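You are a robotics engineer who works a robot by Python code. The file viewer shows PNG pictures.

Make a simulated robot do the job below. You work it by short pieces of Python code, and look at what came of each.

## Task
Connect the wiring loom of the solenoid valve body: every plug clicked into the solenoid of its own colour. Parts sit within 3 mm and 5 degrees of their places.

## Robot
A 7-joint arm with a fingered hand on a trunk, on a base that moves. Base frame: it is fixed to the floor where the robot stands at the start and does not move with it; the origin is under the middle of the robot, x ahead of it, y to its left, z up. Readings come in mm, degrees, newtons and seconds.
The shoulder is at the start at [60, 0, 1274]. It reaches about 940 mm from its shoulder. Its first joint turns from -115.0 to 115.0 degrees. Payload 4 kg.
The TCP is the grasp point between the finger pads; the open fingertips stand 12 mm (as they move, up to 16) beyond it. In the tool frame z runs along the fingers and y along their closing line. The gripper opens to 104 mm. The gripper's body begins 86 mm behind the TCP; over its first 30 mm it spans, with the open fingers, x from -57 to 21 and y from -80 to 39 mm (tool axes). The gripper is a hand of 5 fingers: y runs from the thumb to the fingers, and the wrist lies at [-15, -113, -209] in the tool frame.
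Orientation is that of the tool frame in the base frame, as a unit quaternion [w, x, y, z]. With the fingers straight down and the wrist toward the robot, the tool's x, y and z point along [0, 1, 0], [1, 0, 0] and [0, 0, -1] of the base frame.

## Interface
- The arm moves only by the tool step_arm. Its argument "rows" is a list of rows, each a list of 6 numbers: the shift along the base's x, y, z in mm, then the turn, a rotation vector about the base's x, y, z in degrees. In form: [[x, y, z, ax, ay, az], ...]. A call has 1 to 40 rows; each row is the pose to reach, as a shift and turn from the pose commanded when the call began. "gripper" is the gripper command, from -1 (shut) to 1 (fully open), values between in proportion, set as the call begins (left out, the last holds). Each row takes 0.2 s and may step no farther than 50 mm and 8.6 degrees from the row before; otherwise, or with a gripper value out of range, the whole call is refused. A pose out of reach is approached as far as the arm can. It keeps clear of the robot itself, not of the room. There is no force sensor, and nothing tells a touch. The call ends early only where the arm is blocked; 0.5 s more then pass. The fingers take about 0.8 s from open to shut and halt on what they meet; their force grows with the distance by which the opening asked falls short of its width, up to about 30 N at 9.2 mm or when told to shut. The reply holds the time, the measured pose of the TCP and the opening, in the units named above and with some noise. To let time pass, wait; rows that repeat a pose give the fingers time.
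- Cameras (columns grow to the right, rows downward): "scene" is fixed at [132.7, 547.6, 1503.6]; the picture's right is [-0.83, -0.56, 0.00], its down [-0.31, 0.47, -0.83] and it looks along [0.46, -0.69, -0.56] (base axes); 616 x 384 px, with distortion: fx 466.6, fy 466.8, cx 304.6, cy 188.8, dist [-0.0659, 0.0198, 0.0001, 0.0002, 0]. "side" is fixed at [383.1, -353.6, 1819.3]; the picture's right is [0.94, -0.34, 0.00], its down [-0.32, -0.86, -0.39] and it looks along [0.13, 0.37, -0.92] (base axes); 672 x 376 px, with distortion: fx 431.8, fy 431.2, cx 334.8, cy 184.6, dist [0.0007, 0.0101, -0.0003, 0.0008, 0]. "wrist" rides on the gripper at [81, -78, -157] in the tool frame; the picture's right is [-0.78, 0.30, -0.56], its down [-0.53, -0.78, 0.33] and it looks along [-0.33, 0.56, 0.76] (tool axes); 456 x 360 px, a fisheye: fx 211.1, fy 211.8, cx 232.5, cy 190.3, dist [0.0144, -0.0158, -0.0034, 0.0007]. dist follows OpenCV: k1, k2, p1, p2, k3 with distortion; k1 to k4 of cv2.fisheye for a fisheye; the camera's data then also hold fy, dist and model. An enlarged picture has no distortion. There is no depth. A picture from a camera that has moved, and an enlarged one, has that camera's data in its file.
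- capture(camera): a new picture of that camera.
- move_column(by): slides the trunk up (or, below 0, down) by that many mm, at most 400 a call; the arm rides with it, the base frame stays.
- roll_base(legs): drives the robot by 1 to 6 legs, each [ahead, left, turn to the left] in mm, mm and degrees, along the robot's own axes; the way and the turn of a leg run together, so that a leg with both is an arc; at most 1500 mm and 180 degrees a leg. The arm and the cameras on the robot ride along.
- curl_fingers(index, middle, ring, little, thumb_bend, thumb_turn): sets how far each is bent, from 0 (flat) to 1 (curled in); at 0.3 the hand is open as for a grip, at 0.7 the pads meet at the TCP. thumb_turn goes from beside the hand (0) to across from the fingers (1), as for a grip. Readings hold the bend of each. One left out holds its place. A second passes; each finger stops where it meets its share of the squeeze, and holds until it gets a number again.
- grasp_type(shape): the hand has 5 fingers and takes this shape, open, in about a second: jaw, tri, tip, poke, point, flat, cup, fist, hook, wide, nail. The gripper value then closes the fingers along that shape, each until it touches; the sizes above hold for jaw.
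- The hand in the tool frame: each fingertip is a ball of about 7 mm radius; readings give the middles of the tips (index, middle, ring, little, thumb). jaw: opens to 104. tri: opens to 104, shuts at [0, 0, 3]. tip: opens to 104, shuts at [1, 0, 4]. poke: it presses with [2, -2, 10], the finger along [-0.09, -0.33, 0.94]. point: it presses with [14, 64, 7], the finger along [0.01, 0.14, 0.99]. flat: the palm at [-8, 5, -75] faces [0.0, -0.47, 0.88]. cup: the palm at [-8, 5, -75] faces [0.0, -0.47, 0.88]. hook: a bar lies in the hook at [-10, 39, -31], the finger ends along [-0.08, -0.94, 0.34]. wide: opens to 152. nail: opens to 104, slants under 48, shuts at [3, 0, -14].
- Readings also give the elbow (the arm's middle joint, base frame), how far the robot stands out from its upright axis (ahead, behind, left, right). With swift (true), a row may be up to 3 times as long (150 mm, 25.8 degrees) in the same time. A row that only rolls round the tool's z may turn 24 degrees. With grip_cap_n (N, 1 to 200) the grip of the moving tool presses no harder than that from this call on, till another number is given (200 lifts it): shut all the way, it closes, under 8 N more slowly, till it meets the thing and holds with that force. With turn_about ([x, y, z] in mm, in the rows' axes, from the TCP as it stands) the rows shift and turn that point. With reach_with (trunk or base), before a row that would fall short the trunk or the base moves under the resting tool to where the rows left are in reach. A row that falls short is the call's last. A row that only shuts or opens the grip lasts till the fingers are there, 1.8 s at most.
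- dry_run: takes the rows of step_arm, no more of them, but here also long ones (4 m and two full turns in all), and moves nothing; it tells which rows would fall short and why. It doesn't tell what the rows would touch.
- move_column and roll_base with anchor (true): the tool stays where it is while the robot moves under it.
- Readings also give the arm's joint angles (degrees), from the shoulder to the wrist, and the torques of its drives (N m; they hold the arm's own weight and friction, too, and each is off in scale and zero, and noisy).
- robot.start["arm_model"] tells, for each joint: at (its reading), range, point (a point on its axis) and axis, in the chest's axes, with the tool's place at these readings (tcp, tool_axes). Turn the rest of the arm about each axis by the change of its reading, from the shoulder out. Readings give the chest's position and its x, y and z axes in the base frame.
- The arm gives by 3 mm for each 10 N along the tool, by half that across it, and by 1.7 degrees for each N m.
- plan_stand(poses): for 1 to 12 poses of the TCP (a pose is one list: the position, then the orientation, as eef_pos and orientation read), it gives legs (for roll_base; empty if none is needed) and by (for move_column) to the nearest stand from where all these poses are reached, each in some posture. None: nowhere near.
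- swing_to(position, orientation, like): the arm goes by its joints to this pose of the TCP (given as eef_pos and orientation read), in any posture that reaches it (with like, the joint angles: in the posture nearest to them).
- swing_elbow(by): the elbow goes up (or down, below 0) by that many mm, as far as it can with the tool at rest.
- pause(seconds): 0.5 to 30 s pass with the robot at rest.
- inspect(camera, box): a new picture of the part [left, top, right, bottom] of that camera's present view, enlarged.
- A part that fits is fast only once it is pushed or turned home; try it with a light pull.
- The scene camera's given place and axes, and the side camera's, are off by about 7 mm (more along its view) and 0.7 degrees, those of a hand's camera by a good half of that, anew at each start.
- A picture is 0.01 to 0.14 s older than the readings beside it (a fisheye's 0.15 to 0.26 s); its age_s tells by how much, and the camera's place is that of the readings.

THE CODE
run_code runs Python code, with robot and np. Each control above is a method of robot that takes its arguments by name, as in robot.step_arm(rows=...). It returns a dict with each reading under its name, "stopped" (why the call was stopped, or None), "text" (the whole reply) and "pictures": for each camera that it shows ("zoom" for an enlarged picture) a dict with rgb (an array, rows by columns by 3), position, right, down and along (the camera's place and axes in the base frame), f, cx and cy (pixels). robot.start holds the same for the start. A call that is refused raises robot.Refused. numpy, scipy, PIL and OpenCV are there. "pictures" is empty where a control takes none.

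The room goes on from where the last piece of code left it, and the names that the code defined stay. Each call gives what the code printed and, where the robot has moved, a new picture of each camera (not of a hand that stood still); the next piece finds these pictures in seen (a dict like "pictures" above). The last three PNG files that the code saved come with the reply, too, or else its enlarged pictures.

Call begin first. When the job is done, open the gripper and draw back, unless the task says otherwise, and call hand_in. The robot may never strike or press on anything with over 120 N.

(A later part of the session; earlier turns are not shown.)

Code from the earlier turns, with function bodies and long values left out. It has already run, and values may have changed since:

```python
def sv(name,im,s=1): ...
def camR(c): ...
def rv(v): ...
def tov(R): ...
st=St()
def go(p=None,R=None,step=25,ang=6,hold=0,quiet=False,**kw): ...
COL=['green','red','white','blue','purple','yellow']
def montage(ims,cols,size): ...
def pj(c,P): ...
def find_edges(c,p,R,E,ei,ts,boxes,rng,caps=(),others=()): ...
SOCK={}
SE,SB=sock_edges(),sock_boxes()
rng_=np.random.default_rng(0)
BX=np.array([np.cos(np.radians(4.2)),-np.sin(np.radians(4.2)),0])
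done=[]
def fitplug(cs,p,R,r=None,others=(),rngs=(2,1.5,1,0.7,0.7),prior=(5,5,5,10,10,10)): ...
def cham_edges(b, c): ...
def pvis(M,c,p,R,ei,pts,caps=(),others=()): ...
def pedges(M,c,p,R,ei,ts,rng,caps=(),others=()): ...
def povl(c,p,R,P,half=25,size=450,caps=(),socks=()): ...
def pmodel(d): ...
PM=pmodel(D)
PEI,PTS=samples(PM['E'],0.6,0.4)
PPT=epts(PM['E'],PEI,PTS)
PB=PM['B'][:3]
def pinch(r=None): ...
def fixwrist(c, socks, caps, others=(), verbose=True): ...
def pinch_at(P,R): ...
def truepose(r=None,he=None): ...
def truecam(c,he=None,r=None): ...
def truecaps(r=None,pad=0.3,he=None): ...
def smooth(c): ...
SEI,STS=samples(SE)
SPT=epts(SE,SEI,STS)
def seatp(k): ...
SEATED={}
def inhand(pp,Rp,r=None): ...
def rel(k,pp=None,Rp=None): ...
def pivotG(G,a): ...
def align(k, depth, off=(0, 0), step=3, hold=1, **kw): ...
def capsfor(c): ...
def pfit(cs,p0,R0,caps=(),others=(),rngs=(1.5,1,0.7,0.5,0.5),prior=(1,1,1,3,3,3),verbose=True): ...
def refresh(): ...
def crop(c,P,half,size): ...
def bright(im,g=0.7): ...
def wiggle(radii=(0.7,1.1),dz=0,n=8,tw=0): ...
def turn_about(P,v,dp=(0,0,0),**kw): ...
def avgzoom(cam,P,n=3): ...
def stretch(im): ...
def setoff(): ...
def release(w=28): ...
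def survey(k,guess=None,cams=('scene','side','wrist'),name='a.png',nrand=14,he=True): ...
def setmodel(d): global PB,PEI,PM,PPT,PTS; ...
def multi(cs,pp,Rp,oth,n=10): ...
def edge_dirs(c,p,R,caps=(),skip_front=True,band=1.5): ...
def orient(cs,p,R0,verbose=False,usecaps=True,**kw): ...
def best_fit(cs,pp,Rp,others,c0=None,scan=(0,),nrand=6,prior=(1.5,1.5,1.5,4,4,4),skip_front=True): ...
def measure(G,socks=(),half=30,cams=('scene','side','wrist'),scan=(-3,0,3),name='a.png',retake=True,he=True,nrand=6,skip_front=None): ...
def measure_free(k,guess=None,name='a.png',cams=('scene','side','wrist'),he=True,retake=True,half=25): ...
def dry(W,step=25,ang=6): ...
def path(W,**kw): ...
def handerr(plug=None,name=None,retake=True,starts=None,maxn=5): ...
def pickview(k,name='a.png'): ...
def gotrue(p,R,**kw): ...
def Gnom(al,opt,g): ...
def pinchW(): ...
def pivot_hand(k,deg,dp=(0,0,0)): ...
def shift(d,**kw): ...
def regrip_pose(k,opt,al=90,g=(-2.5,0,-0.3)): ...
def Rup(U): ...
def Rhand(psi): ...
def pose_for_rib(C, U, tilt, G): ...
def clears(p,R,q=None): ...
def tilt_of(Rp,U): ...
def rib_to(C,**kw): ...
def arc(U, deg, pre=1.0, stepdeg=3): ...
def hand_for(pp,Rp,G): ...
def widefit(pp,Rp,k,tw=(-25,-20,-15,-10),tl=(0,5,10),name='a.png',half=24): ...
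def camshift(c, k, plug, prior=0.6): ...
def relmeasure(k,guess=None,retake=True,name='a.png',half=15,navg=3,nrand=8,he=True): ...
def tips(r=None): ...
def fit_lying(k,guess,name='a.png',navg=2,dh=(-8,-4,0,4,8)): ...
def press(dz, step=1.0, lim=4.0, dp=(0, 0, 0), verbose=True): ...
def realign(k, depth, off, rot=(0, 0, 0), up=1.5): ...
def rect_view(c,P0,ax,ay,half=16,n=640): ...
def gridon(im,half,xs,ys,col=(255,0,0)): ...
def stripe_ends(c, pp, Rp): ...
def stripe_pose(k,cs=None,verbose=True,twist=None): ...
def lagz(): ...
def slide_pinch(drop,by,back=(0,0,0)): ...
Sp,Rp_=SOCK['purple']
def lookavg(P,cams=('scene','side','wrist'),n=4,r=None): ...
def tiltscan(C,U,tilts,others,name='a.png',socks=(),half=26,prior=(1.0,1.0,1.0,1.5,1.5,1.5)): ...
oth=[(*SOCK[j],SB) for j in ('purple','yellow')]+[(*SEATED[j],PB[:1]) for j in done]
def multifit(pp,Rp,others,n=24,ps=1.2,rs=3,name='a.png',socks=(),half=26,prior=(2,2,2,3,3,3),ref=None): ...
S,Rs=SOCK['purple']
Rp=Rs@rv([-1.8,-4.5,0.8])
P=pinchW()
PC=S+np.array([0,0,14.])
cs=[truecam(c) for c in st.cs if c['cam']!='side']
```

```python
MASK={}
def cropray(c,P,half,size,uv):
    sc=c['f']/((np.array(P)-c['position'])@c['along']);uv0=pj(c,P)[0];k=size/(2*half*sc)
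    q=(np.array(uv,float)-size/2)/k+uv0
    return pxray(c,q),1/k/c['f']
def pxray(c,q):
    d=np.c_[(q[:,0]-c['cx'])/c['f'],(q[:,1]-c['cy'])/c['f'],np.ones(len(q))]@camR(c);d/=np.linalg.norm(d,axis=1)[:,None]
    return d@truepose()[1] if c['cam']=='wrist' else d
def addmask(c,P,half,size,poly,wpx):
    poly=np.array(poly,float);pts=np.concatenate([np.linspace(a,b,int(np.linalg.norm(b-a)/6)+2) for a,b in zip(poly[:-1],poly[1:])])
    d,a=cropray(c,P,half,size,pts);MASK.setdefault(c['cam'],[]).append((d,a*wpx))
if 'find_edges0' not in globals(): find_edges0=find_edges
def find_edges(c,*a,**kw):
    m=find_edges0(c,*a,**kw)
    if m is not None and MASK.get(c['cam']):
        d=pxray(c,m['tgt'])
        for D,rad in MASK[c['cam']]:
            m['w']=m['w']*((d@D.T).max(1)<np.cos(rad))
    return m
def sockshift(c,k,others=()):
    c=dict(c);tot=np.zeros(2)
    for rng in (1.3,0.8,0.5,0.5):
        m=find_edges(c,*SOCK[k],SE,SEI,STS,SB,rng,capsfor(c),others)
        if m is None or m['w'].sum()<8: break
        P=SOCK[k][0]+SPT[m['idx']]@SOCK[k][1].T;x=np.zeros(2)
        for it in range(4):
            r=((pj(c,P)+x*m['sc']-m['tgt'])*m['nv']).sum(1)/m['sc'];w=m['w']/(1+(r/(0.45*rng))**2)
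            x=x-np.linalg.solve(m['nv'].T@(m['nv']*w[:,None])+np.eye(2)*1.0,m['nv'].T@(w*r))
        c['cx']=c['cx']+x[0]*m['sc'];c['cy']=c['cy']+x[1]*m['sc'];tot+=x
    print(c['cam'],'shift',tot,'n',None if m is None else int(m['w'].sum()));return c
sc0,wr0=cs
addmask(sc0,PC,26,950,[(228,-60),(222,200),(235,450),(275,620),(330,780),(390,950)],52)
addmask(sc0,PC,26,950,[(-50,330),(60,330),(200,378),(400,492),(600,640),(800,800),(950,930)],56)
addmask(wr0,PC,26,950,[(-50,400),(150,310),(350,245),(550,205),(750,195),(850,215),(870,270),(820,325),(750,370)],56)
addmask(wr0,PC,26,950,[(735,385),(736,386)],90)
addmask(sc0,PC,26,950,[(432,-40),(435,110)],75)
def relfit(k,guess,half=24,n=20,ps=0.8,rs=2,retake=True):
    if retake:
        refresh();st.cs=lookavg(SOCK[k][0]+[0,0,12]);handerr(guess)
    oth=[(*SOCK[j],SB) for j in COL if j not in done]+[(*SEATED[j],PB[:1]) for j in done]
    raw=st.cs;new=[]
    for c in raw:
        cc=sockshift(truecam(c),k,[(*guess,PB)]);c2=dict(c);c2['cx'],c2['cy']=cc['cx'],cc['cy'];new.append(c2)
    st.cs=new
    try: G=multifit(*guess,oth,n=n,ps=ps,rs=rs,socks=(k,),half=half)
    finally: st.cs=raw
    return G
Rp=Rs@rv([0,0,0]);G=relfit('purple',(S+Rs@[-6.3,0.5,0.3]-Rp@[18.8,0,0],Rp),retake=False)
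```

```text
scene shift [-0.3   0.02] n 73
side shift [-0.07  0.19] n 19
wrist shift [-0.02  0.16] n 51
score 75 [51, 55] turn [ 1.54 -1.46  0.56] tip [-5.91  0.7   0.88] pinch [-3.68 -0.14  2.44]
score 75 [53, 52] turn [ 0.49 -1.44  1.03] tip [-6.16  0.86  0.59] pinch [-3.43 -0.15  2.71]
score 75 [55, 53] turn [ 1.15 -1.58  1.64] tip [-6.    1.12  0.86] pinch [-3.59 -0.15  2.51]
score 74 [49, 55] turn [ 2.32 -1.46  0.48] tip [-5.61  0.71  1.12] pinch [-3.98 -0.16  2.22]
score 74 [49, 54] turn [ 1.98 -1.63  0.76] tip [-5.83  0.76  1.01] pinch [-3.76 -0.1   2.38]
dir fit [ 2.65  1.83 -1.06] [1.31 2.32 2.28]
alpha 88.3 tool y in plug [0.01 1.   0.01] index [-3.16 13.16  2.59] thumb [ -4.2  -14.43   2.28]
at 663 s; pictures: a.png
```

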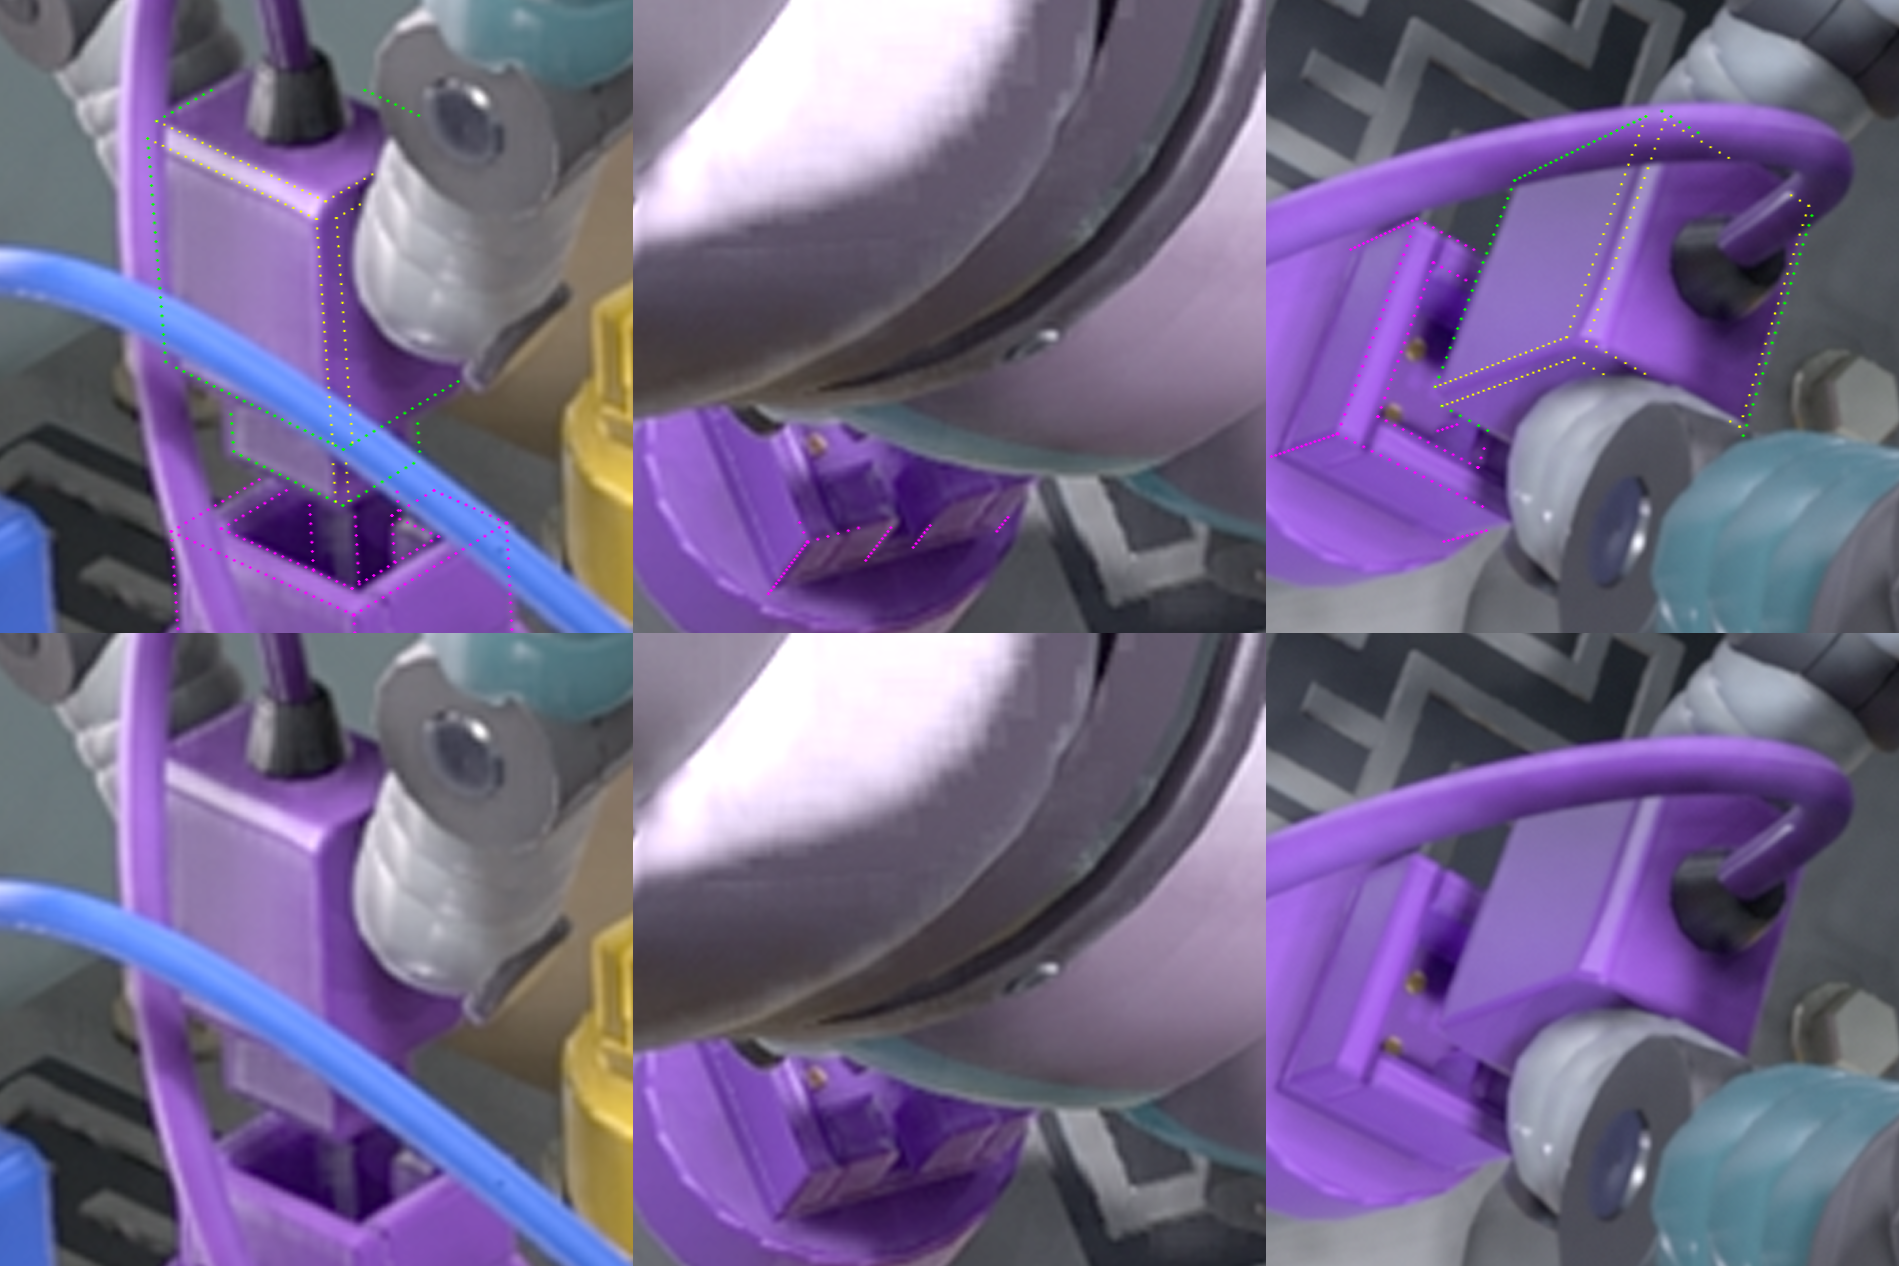

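```python
def shifted(k,guess,cams=('scene','wrist','side')):
    return [sockshift(truecam(c),k,[(*guess,PB)]) for c in st.cs if c['cam'] in cams]
def fixfit(cs,k,rot,tip,others,n=6):
    S,Rs=SOCK[k];Rp=Rs@rv(rot);res=[]
    for i in range(n):
        res.append(pfit(cs,S+Rs@tip-Rp@[18.8,0,0]+(rng_.normal(size=3)*0.6 if i else 0),Rp,(),others,(1.0,0.7,0.5),(2,2,2,0.05,0.05,0.05)))
    o=max(res,key=lambda o:o[2]);print('rot',rot,'score %.0f'%o[2],o[4],'tip',Rs.T@(o[0]+o[1]@[18.8,0,0]-S),'pinch',o[1].T@(pinchW()-o[0]));return o
cs2=shifted('purple',st.plug,('scene','wrist'))
R_={}
for tw in (-1.5,1.5):
    for t in (-1.5,0,1.5,3,4.5):
        R_[tw,t]=fixfit(cs2,'purple',[tw,t,0],[-6.3,0.5,0.2],oth)
o=R_[1.5,1.5];o2=R_[-1.5,3]
sv('a.png',montage([povl(c,x[0],x[1],PC+[0,0,3],22,900,capsfor(c),('purple',)) for x in (o,o2) for c in cs2],2,900))
```

```text
scene shift [-0.3   0.02] n 72
wrist shift [-0.03  0.17] n 52
rot [-1.5, -1.5, 0] score 67 [49, 46] tip [-6.24  0.65  0.45] pinch [-3.33 -0.43  2.86]
rot [-1.5, 0, 0] score 55 [48, 39] tip [-5.47  0.91  0.54] pinch [-4.17 -0.68  2.19]
rot [-1.5, 1.5, 0] score 56 [37, 55] tip [-6.37  0.43  0.19] pinch [-3.33 -0.21  1.97]
rot [-1.5, 3, 0] score 56 [41, 39] tip [-6.48  0.2  -0.47] pinch [-3.3   0.02  2.06]
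rot [-1.5, 4.5, 0] score 50 [37, 34] tip [-5.7   0.57 -0.27] pinch [-4.1  -0.34  1.21]
rot [1.5, -1.5, 0] score 72 [46, 55] tip [-5.86  0.57  0.93] pinch [-3.73 -0.23  2.41]
rot [1.5, 0, 0] score 66 [49, 44] tip [-5.25  0.88  0.94] pinch [-4.39 -0.55  1.82]
rot [1.5, 1.5, 0] score 65 [42, 48] tip [-6.22  0.52  0.2 ] pinch [-3.48 -0.18  1.96]
rot [1.5, 3, 0] score 62 [45, 46] tip [-6.28  0.31 -0.16] pinch [-3.48  0.04  1.74]
rot [1.5, 4.5, 0] score 58 [43, 41] tip [-5.83  0.42 -0.17] pinch [-3.97 -0.08  1.14]
at 663 s; pictures: a.png
```

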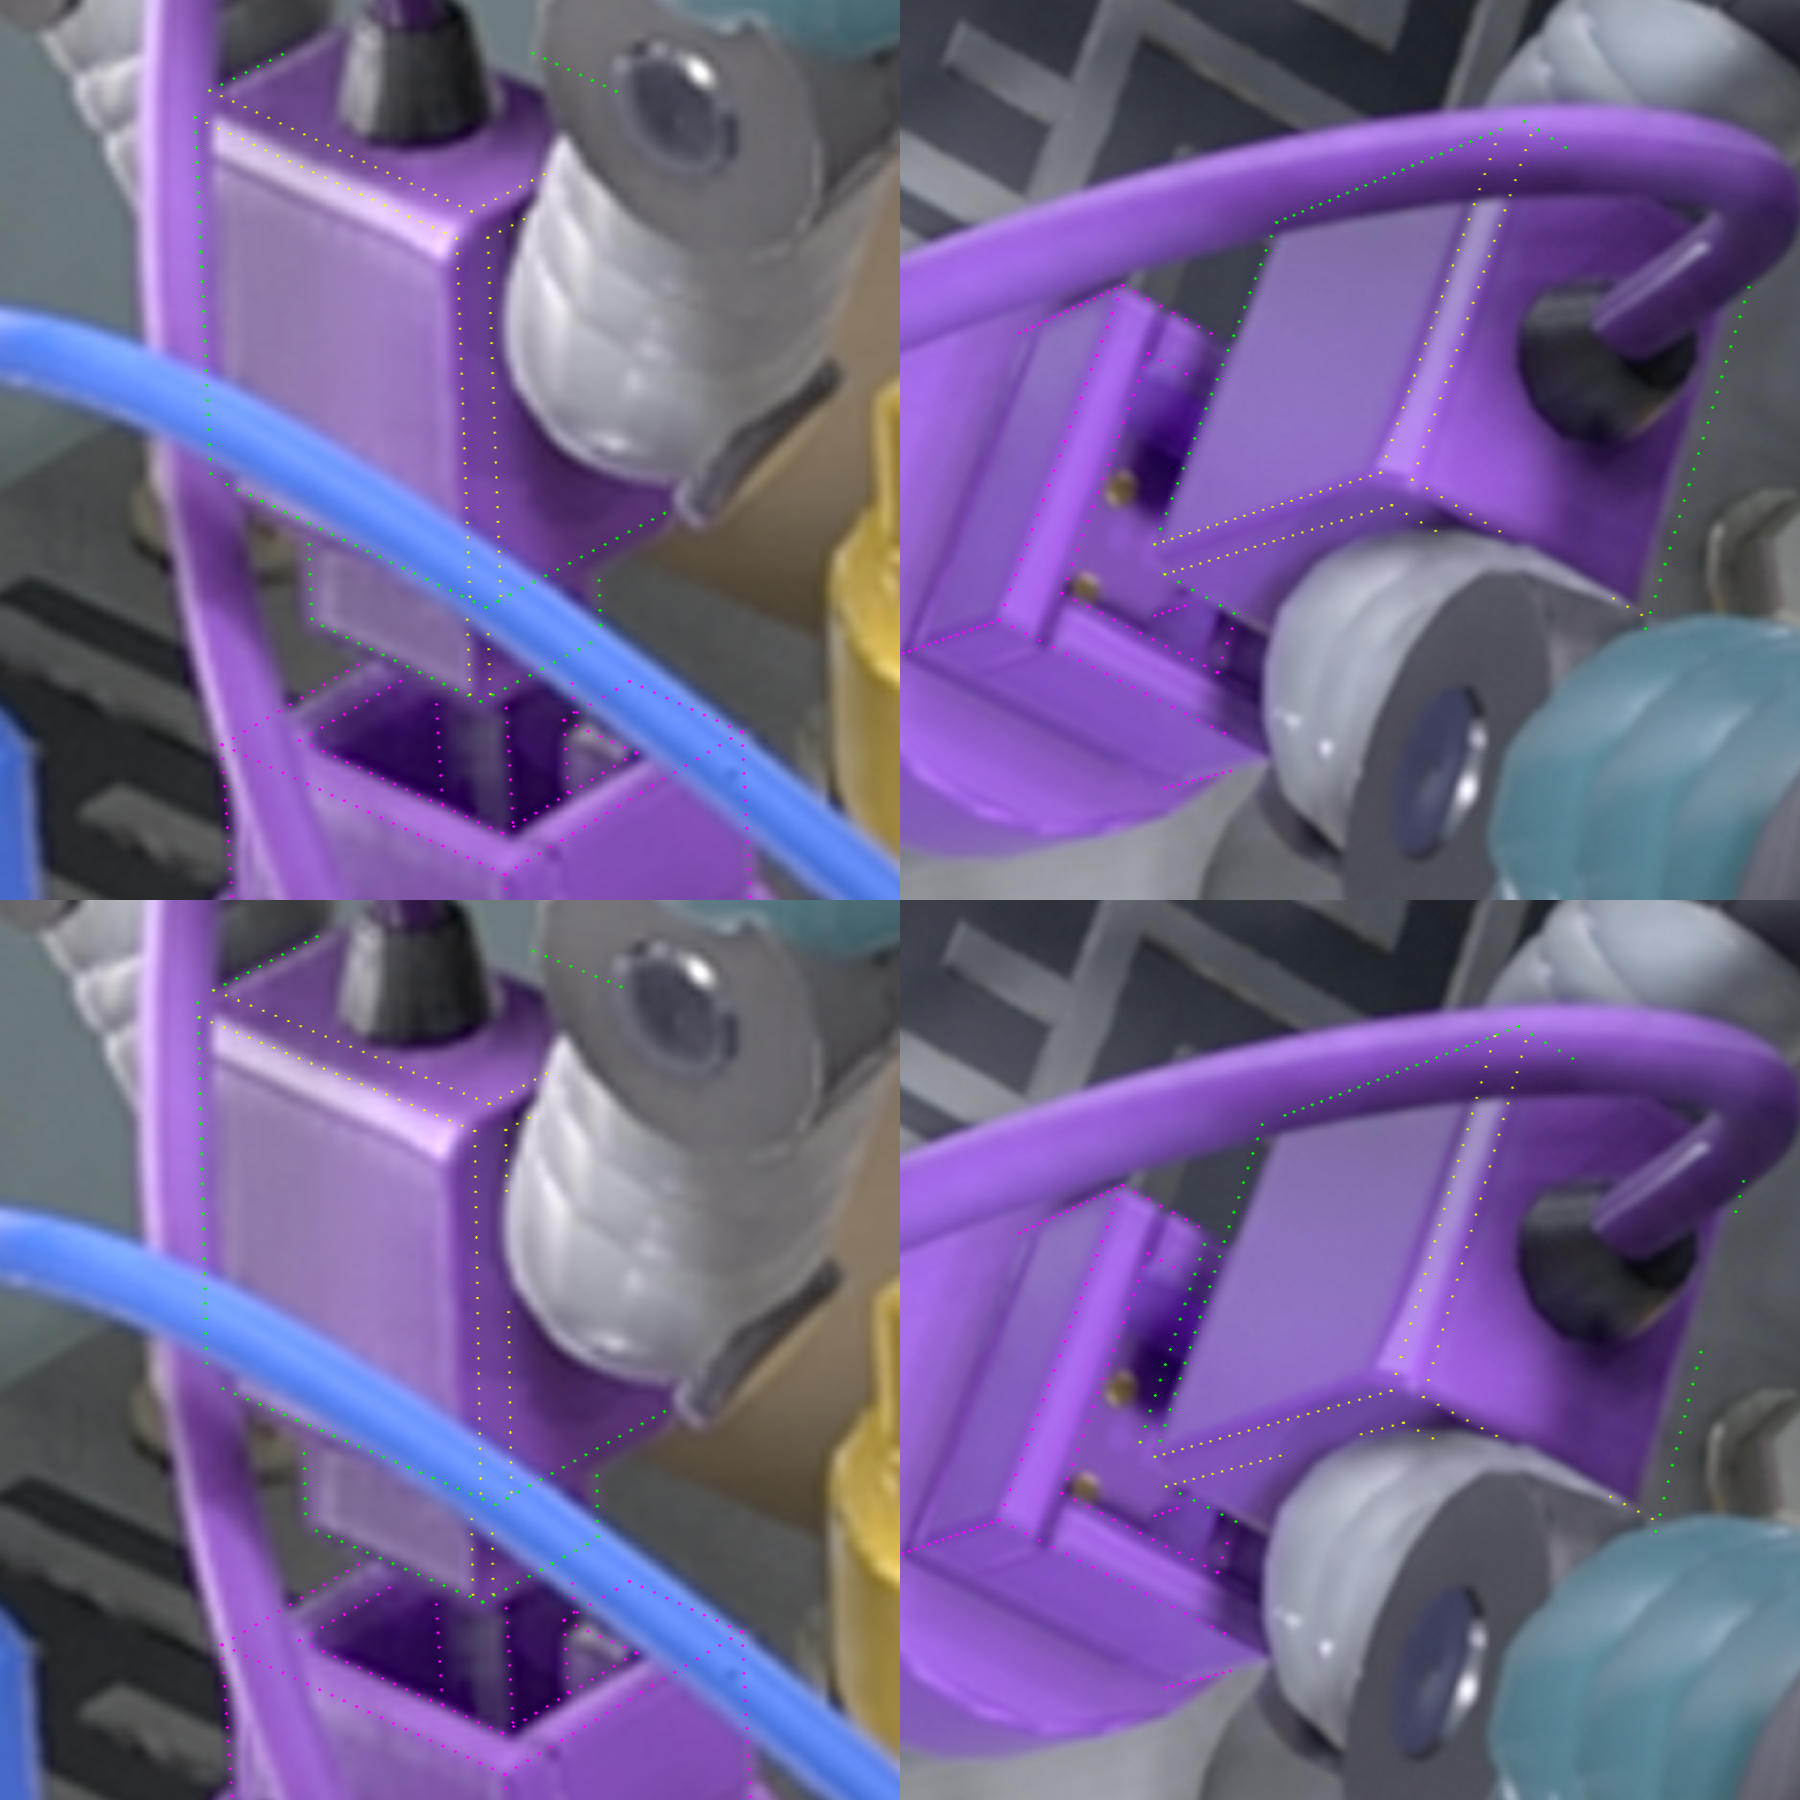

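```python
Rp=Rs@rv([1.8,0,0]);st.plug=(S+Rs@[-6.0,0.55,0.5]-Rp@[18.8,0,0],Rp);G=inhand(*st.plug)
align('purple',-1.5,step=1.5,hold=2)
z_hover=st.p[2];print(z_hover,lagz())
press(5,1.0)
Rp=Rs.copy();G=relfit('purple',(S+Rs@[1.2,0,0]-Rp@[18.8,0,0],Rp),half=22);tips()
```

```text
alpha 89.7 tool y in plug [-0.    1.    0.01] index [-3.26 13.11  2.35] thumb [ -4.01 -14.5    2.14]
move [-0.43  0.51 -4.5 ] [0.  0.  1.8]
t 664.3 pos [731.7, -136.0, 978.0] dp [-1.32  1.64 -0.17] dR [-0.02  0.13  0.12] w 15.2 q [9.5, 19.4, -0.2, 85.9, 5.3, 37.9, -8.2] stop None
978.1692031613148 -0.16920316131484014
977.2 z lag 0.3 scissor 0.0 [ 0.5 13.7  3.4] [  0.5 -13.9   2.6] 15.2
976.2 z lag -0.4 scissor 0.0 [ 0.5 13.7  3.4] [  0.5 -13.9   2.6] 15.2
975.2 z lag 0.6 scissor 0.0 [ 0.5 13.7  3.4] [  0.5 -13.9   2.6] 15.3
974.2 z lag 0.8 scissor 0.0 [ 0.5 13.7  3.4] [  0.5 -13.9   2.6] 15.0
973.2 z lag 1.3 scissor 0.0 [ 0.5 13.7  3.4] [  0.5 -13.9   2.6] 15.1
settled by [ 0.44 -1.98  0.48]
hand err [ 0.26  0.11 -0.14  0.01  0.01 -0.15] sd [0.27 0.11 0.42] score 133 of [('blueP', 42), ('whiteP', 41), ('redP', 80), ('greenP', 58)] true-cmd [ 0.38 -0.82  1.68]
scene shift [-0.36  0.18] n 47
side shift [0. 0.] n 4
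wrist shift [-0.22 -0.12] n 17
score 125 [75, 82] turn [ 0.68 -1.62 -1.72] tip [-0.59 -1.38 -0.19] pinch [-1.85  1.13  1.92]
score 124 [71, 77] turn [-0.02 -1.48 -0.61] tip [-0.63 -1.14 -0.27] pinch [-1.78  1.27  1.96]
score 123 [68, 78] turn [ 0.16 -1.52 -1.57] tip [-0.65 -1.39 -0.26] pinch [-1.79  1.18  1.96]
score 122 [72, 78] turn [-0.11 -1.66 -1.31] tip [-0.6  -1.24 -0.19] pinch [-1.83  1.11  1.95]
score 122 [73, 77] turn [ 0.28 -1.51 -0.84] tip [-0.54 -1.13 -0.2 ] pinch [-1.88  1.18  1.9 ]
dir fit [ 0.14  0.17 -1.05] [0.9  1.8  1.58]
alpha 88.2 tool y in plug [-0.03  1.   -0.  ] index [-1.85 14.43  1.84] thumb [ -1.82 -13.18   2.  ]
667.2 [733.1391545529657, -138.57948659959362, 974.9841984905297] idx [0.5, 13.7, 3.4] th [0.5, -13.9, 2.6] w 15.1 bend [0.64, 1.0, 1.0, 1.0, 0.65, 1.0]
at 667 s; pictures: scene, wrist, side, a.png
```

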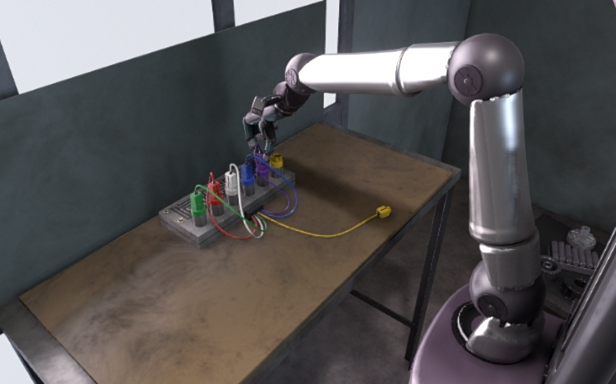

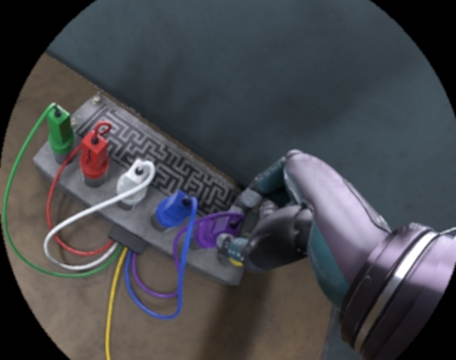

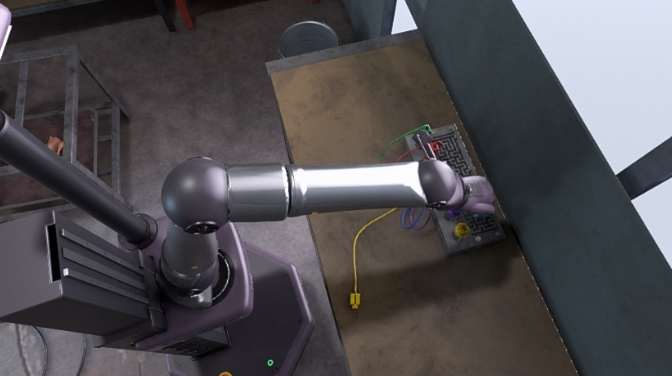

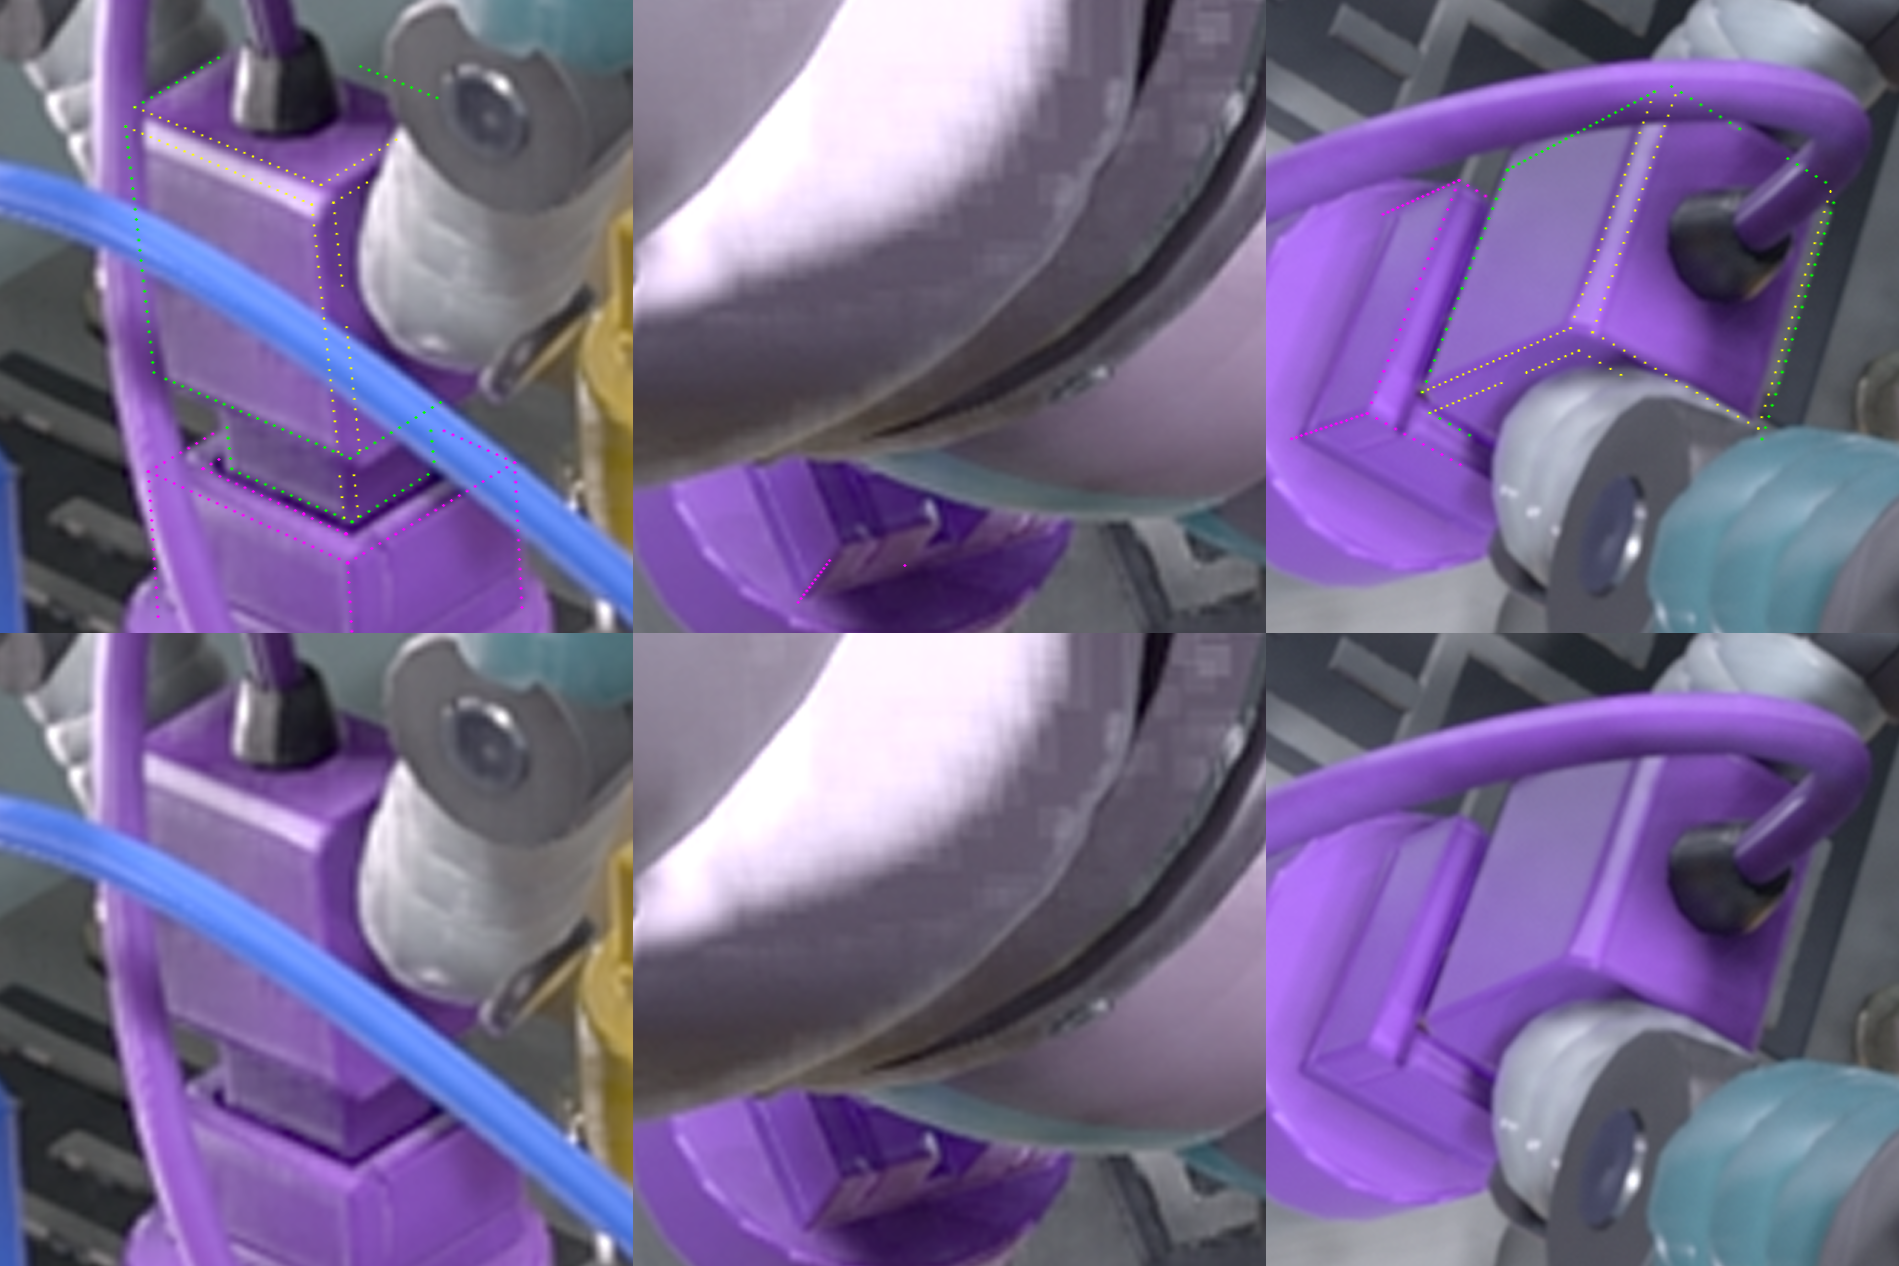

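```python
pivot_hand('purple',-3);tips()
press(1.2,1.2)
wiggle((0.6,),dz=-0.3,tw=0.7);tips()
go(gripper=-1,grip_cap_n=13,hold=3,quiet=True);tips()
ok=press(2.5,1.0,dp=-Rs[:,2]*0.5)
print(ok,lagz())
G=relfit('purple',(S+Rs@[2,0,0]-Rs@[18.8,0,0],Rs),half=22);tips()
```

```text
t 668.1 pos [734.2, -137.5, 974.7] dp [1.19 0.3  1.56] dR [0.06 0.05 0.2 ] w 15.1 q [12.3, 19.9, 1.6, 86.0, 9.7, 37.8, -11.1] stop None
668.1 [734.2, -137.5, 974.7] idx [0.5, 13.7, 3.4] th [0.5, -13.9, 2.6] w 15.1 bend [0.64, 1.0, 1.0, 1.0, 0.65, 1.0]
971.9 z lag 2.5 scissor 0.0 [ 0.5 13.7  3.4] [  0.5 -13.9   2.6] 15.3
t 670.9 pos [733.7, -138.1, 972.9] dp [ 0.69 -0.3   1.26] dR [ 0.22 -0.11 -0.12] w 15.4 q [12.2, 19.9, 1.5, 86.3, 9.7, 37.4, -10.8] stop None
670.9 [733.7, -138.1, 972.9] idx [0.5, 13.7, 3.4] th [0.5, -13.9, 2.6] w 15.4 bend [0.64, 1.0, 1.0, 1.0, 0.65, 1.0]
671.8 [733.7, -138.0, 972.7] idx [0.5, 13.7, 3.4] th [0.5, -13.9, 2.6] w 15.7 bend [0.64, 1.0, 1.0, 1.0, 0.65, 1.0]
970.8 z lag 1.9 scissor 0.0 [ 0.5 13.7  3.4] [  0.5 -13.9   2.6] 15.7
970.0 z lag 2.5 scissor 0.0 [ 0.5 13.7  3.4] [  0.5 -13.9   2.6] 16.0
969.1 z lag 3.8 scissor 0.0 [ 0.5 13.7  3.4] [  0.5 -13.9   2.6] 16.1
True 3.7613987987873543
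settled by [-0.02 -0.83  1.31]
side hidden by arm
hand err [ 0.12 -1.34 -0.56 -0.01  0.03 -0.12] sd [0.27 0.11 0.42] score 130 of [('blueP', 43), ('whiteP', 42), ('redP', 84), ('greenP', 59)] true-cmd [ 0.06 -0.97  4.51]
scene shift [-0.28  0.26] n 39
wrist shift [0.25 0.21] n 11
score 89 [60, 50] turn [-1.45 -6.08 -0.46] tip [ 0.2  -0.78  0.15] pinch [-1.3   0.64  2.83]
score 88 [57, 50] turn [-1.9  -5.94  0.07] tip [ 0.23 -0.46  0.12] pinch [-1.33  0.5   2.81]
score 87 [55, 50] turn [-1.93 -6.02 -0.07] tip [ 0.23 -0.51  0.14] pinch [-1.33  0.49  2.82]
score 85 [54, 51] turn [-1.71 -6.07 -0.11] tip [ 0.21 -0.54  0.15] pinch [-1.32  0.52  2.82]
score 85 [52, 51] turn [-2.15 -6.27 -0.05] tip [ 0.09 -0.58  0.14] pinch [-1.18  0.56  2.89]
dir fit [-1.03 -0.28 -1.52] [0.71 1.49 1.38]
alpha 80.5 tool y in plug [-0.01  1.    0.04] index [-1.04 13.93  3.27] thumb [ -1.56 -13.66   2.35]
673.3 [732.9845788724924, -136.92572389488592, 974.2134438012797] idx [0.5, 13.7, 3.4] th [0.5, -13.9, 2.6] w 16.1 bend [0.64, 1.0, 1.0, 1.0, 0.65, 1.0]
at 673 s; pictures: scene, wrist, side, a.png
```

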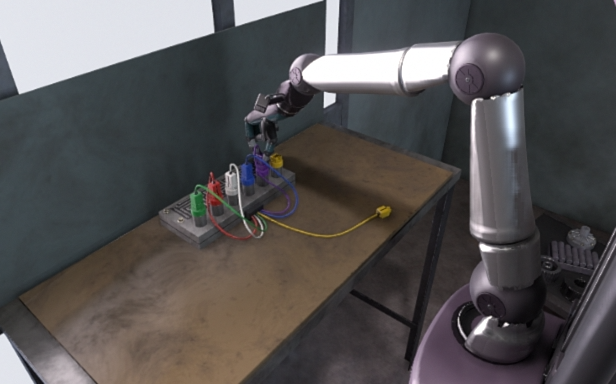

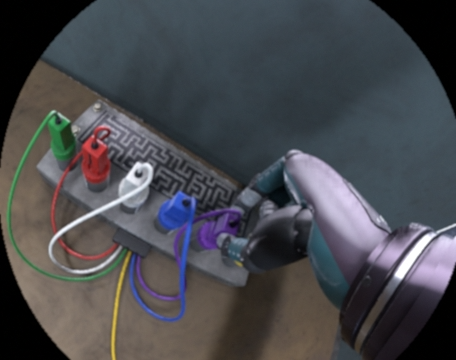

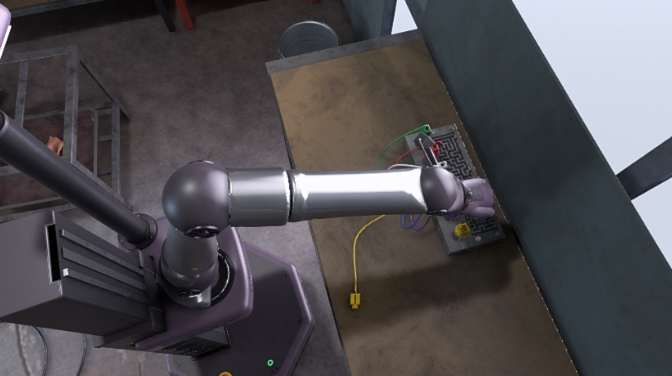

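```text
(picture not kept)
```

```python
go(st.p+Rs[:,2]*1.9-BX*0.4,step=0.6,hold=2,quiet=True);tips();print(lagz())
wiggle((0.5,),dz=-0.5,tw=0.6);tips()
G=relfit('purple',(S+Rs@[2,0,0]-Rs@[18.8,0,0],Rs),half=22);tips()
```

```text
674.6 [732.5, -137.1, 972.4] idx [0.5, 13.7, 3.4] th [0.5, -13.9, 2.6] w 16.1 bend [0.64, 1.0, 1.0, 1.0, 0.65, 1.0]
3.2613987987873543
t 676.9 pos [732.4, -139.6, 972.3] dp [-0.11 -0.43  3.66] dR [ 0.05 -0.27  0.03] w 16.0 q [12.4, 19.9, 1.6, 86.5, 9.8, 37.1, -11.2] stop None
676.9 [732.4, -139.6, 972.3] idx [2.2, 14.2, 4.2] th [1.5, -13.8, 1.6] w 16.0 bend [0.64, 1.0, 1.0, 1.0, 0.64, 1.0]
settled by [0.37 1.67 0.22]
side hidden by arm
hand err [ 0.32 -1.99 -0.39 -0.01  0.02 -0.16] sd [0.28 0.12 0.43] score 128 of [('blueP', 44), ('whiteP', 38), ('redP', 83), ('greenP', 60)] true-cmd [ 0.58 -0.75  3.49]
scene shift [-0.14  0.27] n 38
wrist shift [0.06 0.06] n 10
score 91 [58, 52] turn [-1.73 -3.74 -0.57] tip [ 0.56 -1.39  0.27] pinch [-0.42  1.62  2.17]
score 90 [61, 49] turn [-1.36 -3.85 -0.64] tip [ 0.53 -1.57  0.28] pinch [-0.39  1.78  2.18]
score 90 [55, 51] turn [-2.27 -3.57  0.6 ] tip [ 0.62 -0.65  0.22] pinch [-0.45  1.26  2.16]
score 90 [56, 52] turn [-1.75 -3.71 -0.98] tip [ 0.52 -1.59  0.24] pinch [-0.39  1.68  2.19]
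score 89 [54, 49] turn [-2.44 -3.63  0.77] tip [ 0.63 -0.5   0.24] pinch [-0.46  1.16  2.15]
dir fit [-1.87 -1.6  -0.46] [0.74 4.3  1.54]
alpha 83.0 tool y in plug [-0.01  1.    0.04] index [ 0.69 15.15  2.19] thumb [ -1.52 -12.9    2.11]
676.9 [732.7699481190286, -137.93358493723068, 972.5173422495697] idx [2.2, 14.2, 4.2] th [1.5, -13.8, 1.6] w 16.0 bend [0.64, 1.0, 1.0, 1.0, 0.64, 1.0]
at 677 s; pictures: scene, wrist, side, a.png
```

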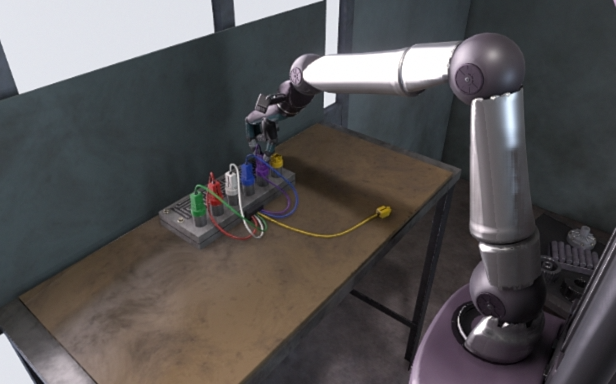

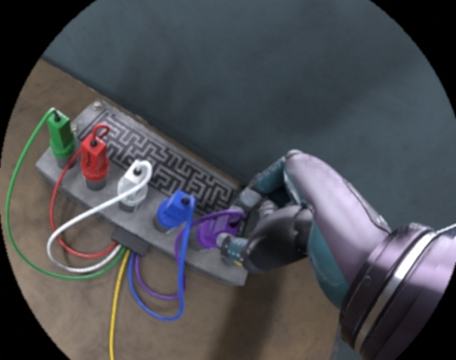

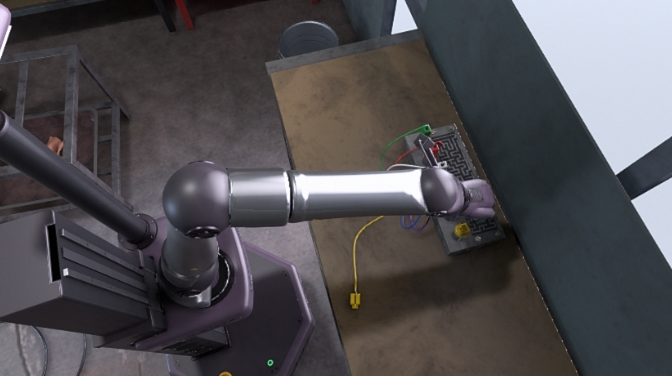

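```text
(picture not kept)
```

```python
go(st.p+Rs[:,2]*0.7,step=0.7,hold=1,quiet=True)
for i in range(3):
    r=wiggle((0.7,),dz=-1.3,tw=0.7);tips()
    F=np.array(r['fingertips'])
    if abs(F[0,0]-F[4,0])>6 or lagz()>6.3: print('pause');break
dd=972.5-st.last['eef_pos'][2]+2
G=relfit('purple',(S+Rs@[min(dd,7),0,0]-Rs@[18.8,0,0],Rs),half=22);tips()
```

```text
t 679.9 pos [732.9, -138.5, 971.7] dp [0.44 1.37 4.36] dR [ 0.12 -0.52  0.03] w 16.1 q [12.5, 19.9, 1.7, 86.6, 9.9, 36.8, -11.5] stop None
679.9 [732.9, -138.5, 971.7] idx [2.2, 14.2, 4.2] th [1.5, -13.8, 1.6] w 16.1 bend [0.64, 1.0, 1.0, 1.0, 0.64, 1.0]
t 682.2 pos [733.0, -138.7, 971.2] dp [0.54 1.17 5.16] dR [ 0.22 -0.12  0.12] w 16.2 q [12.5, 20.1, 1.6, 86.4, 9.8, 37.2, -11.3] stop None
682.2 [733.0, -138.7, 971.2] idx [2.2, 14.2, 4.2] th [1.5, -13.8, 1.6] w 16.2 bend [0.64, 1.0, 1.0, 1.0, 0.64, 1.0]
t 684.5 pos [732.6, -139.5, 971.5] dp [0.14 0.37 6.76] dR [ 0.12 -0.51 -0.05] w 17.0 q [12.6, 20.0, 1.7, 86.7, 10.1, 36.6, -11.5] stop None
684.5 [732.6, -139.5, 971.5] idx [0.9, 13.7, 2.8] th [0.9, -14.0, 3.1] w 17.0 bend [0.65, 1.0, 1.0, 1.0, 0.64, 1.0]
pause
settled by [ 1.11 -1.2   0.37]
side hidden by arm
hand err [-0.45 -0.38 -0.81  0.03  0.02 -0.09] sd [0.28 0.11 0.43] score 129 of [('blueP', 50), ('whiteP', 27), ('redP', 88), ('greenP', 59)] true-cmd [ 0.8  -1.21  6.32]
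scene shift [-0.18  0.28] n 36
wrist shift [0.43 0.19] n 12
score 97 [54, 61] turn [ 2.14 -1.62 -1.32] tip [ 1.17 -2.12  0.24] pinch [0.09 2.19 3.42]
score 96 [53, 62] turn [ 1.99 -1.71 -1.21] tip [ 1.19 -1.99  0.28] pinch [0.09 2.09 3.42]
score 96 [61, 59] turn [ 2.71 -1.79 -2.32] tip [ 1.04 -4.62  0.17] pinch [0.1 4.4 3.4]
score 95 [58, 60] turn [ 0.47 -1.28  1.4 ] tip [ 1.44 -0.47  0.28] pinch [-0.11  1.35  3.35]
score 95 [53, 63] turn [ 2.28 -1.6  -1.15] tip [ 1.19 -1.98  0.24] pinch [0.08 2.12 3.41]
dir fit [0.7  7.65 1.03] [1.2  2.03 1.7 ]
alpha 85.1 tool y in plug [-0.03  1.   -0.03] index [-0.48 15.52  3.08] thumb [  0.7  -12.14   3.79]
684.5 [733.7095309157924, -140.6962206646021, 971.8710671656299] idx [0.9, 13.7, 2.8] th [0.9, -14.0, 3.1] w 17.0 bend [0.65, 1.0, 1.0, 1.0, 0.64, 1.0]
at 685 s; pictures: scene, wrist, side, a.png
```

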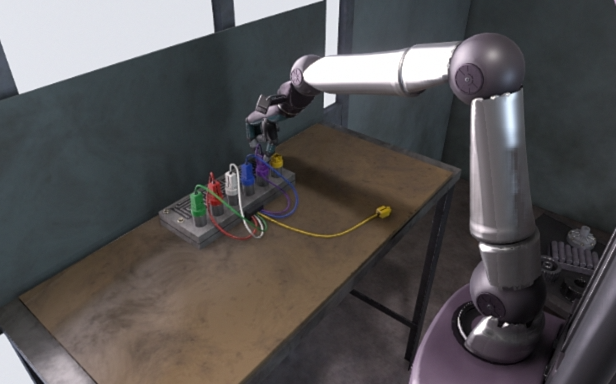

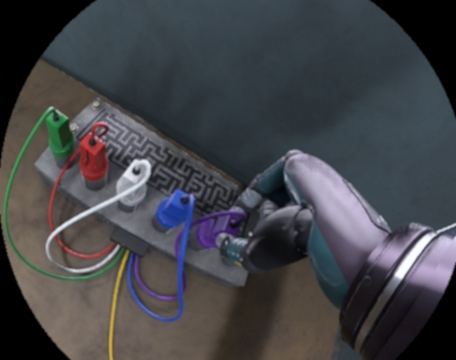

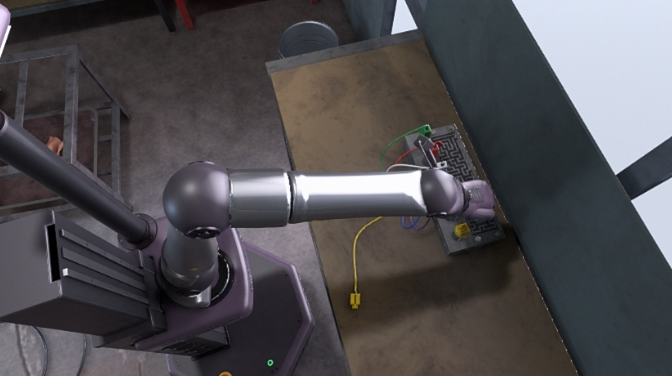

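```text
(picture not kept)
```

```python
def nosefit(k,d0,half=22,name='a.png',n=16,lat=0.25,show_=True,cams=('scene','side','wrist'),shift=True):
    S,Rs=SOCK[k];g=(S+Rs@[d0-18.8,0,0],Rs)
    cs=shifted(k,g,cams) if shift else [truecam(c) for c in st.cs if c['cam'] in cams];CP=[capsfor(c) for c in cs]
    others=[(*SOCK[k],SB)]+[(*SEATED[j],PB[:1]) for j in done if j!=k]
    def pose(x): R=Rs@rv(x[3:]);return S+Rs@x[:3]-R@[18.8,0,0],R
    prior=np.array([3,lat,lat,3,4,4]);x00=np.array([d0,0,0,0,0,0.]);res=[]
    for i in range(n):
        x=x00+(rng_.normal(size=6)*[0.8,0,0,1.5,2.5,2] if i else 0)
        for rng in (1.2,0.8,0.6,0.5):
            p,R=pose(x);M=[m for m in (pedges(PM,c,p,R,PEI,PTS,rng,cp_,others) for c,cp_ in zip(cs,CP)) if m]
            def f(x):
                p,R=pose(x);return np.concatenate([((pj(m['c'],p+PPT[m['idx']]@R.T)-m['tgt'])*m['nv']).sum(1)/m['sc'] for m in M])
            w0=np.concatenate([m['w'] for m in M])
            for it in range(3):
                r=f(x);J=np.array([(f(x+np.eye(6)[j]*1e-3)-r)/1e-3 for j in range(6)]).T;w=w0/(1+(r/(0.45*rng))**2)/0.25**2/8
                x=x-np.linalg.solve(J.T@(J*w[:,None])+np.diag(1/prior**2),J.T@(w*r)+(x-x00)/prior**2)
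        res.append(((w0*np.exp(-0.5*(f(x)/0.25)**2)).sum(),x))
    res.sort(key=lambda o:-o[0]);last=None
    for s,x in res[:10]:
        if last is None or abs(x-last).max()>0.5: print('score %.0f depth,w,u'%s,x[:3],'turn',x[3:],'pinch',pose(x)[1].T@(pinchW()-pose(x)[0]));last=x
    pp,Rp=pose(res[0][1]);st.plug=(pp,Rp);m=1900//max(2,len(cs))
    if name: sv(name,montage([povl(c,pp,Rp,pp+Rp@[6,0,0],half,m,capsfor(c),(k,)) for c in cs],len(cs),m))
    return res
res=nosefit('purple',2.8)
```

```text
scene shift [-0.18  0.28] n 36
wrist shift [0.43 0.19] n 12
score 92 depth,w,u [ 1.31 -0.06  0.14] turn [-0.01 -1.13  2.26] pinch [0.02 1.19 3.45]
score 81 depth,w,u [ 2.1  -0.03  0.1 ] turn [0.78 0.71 1.25] pinch [-0.89  0.88  2.86]
score 78 depth,w,u [ 2.24 -0.01  0.06] turn [1.32 1.46 1.11] pinch [-1.07  0.85  2.63]
score 77 depth,w,u [ 2.31 -0.05 -0.09] turn [-0.71  4.28  1.21] pinch [-1.25  0.82  1.82]
score 76 depth,w,u [ 2.9  -0.01  0.09] turn [ 0.41  1.91 -1.35] pinch [-1.77 -0.07  2.44]
score 73 depth,w,u [ 2.22 -0.03  0.12] turn [0.7  0.05 0.7 ] pinch [-0.98  0.69  3.07]
score 70 depth,w,u [ 2.13 -0.04  0.15] turn [ 0.23 -0.4   1.4 ] pinch [-0.86  0.92  3.21]
at 685 s; pictures: a.png
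```

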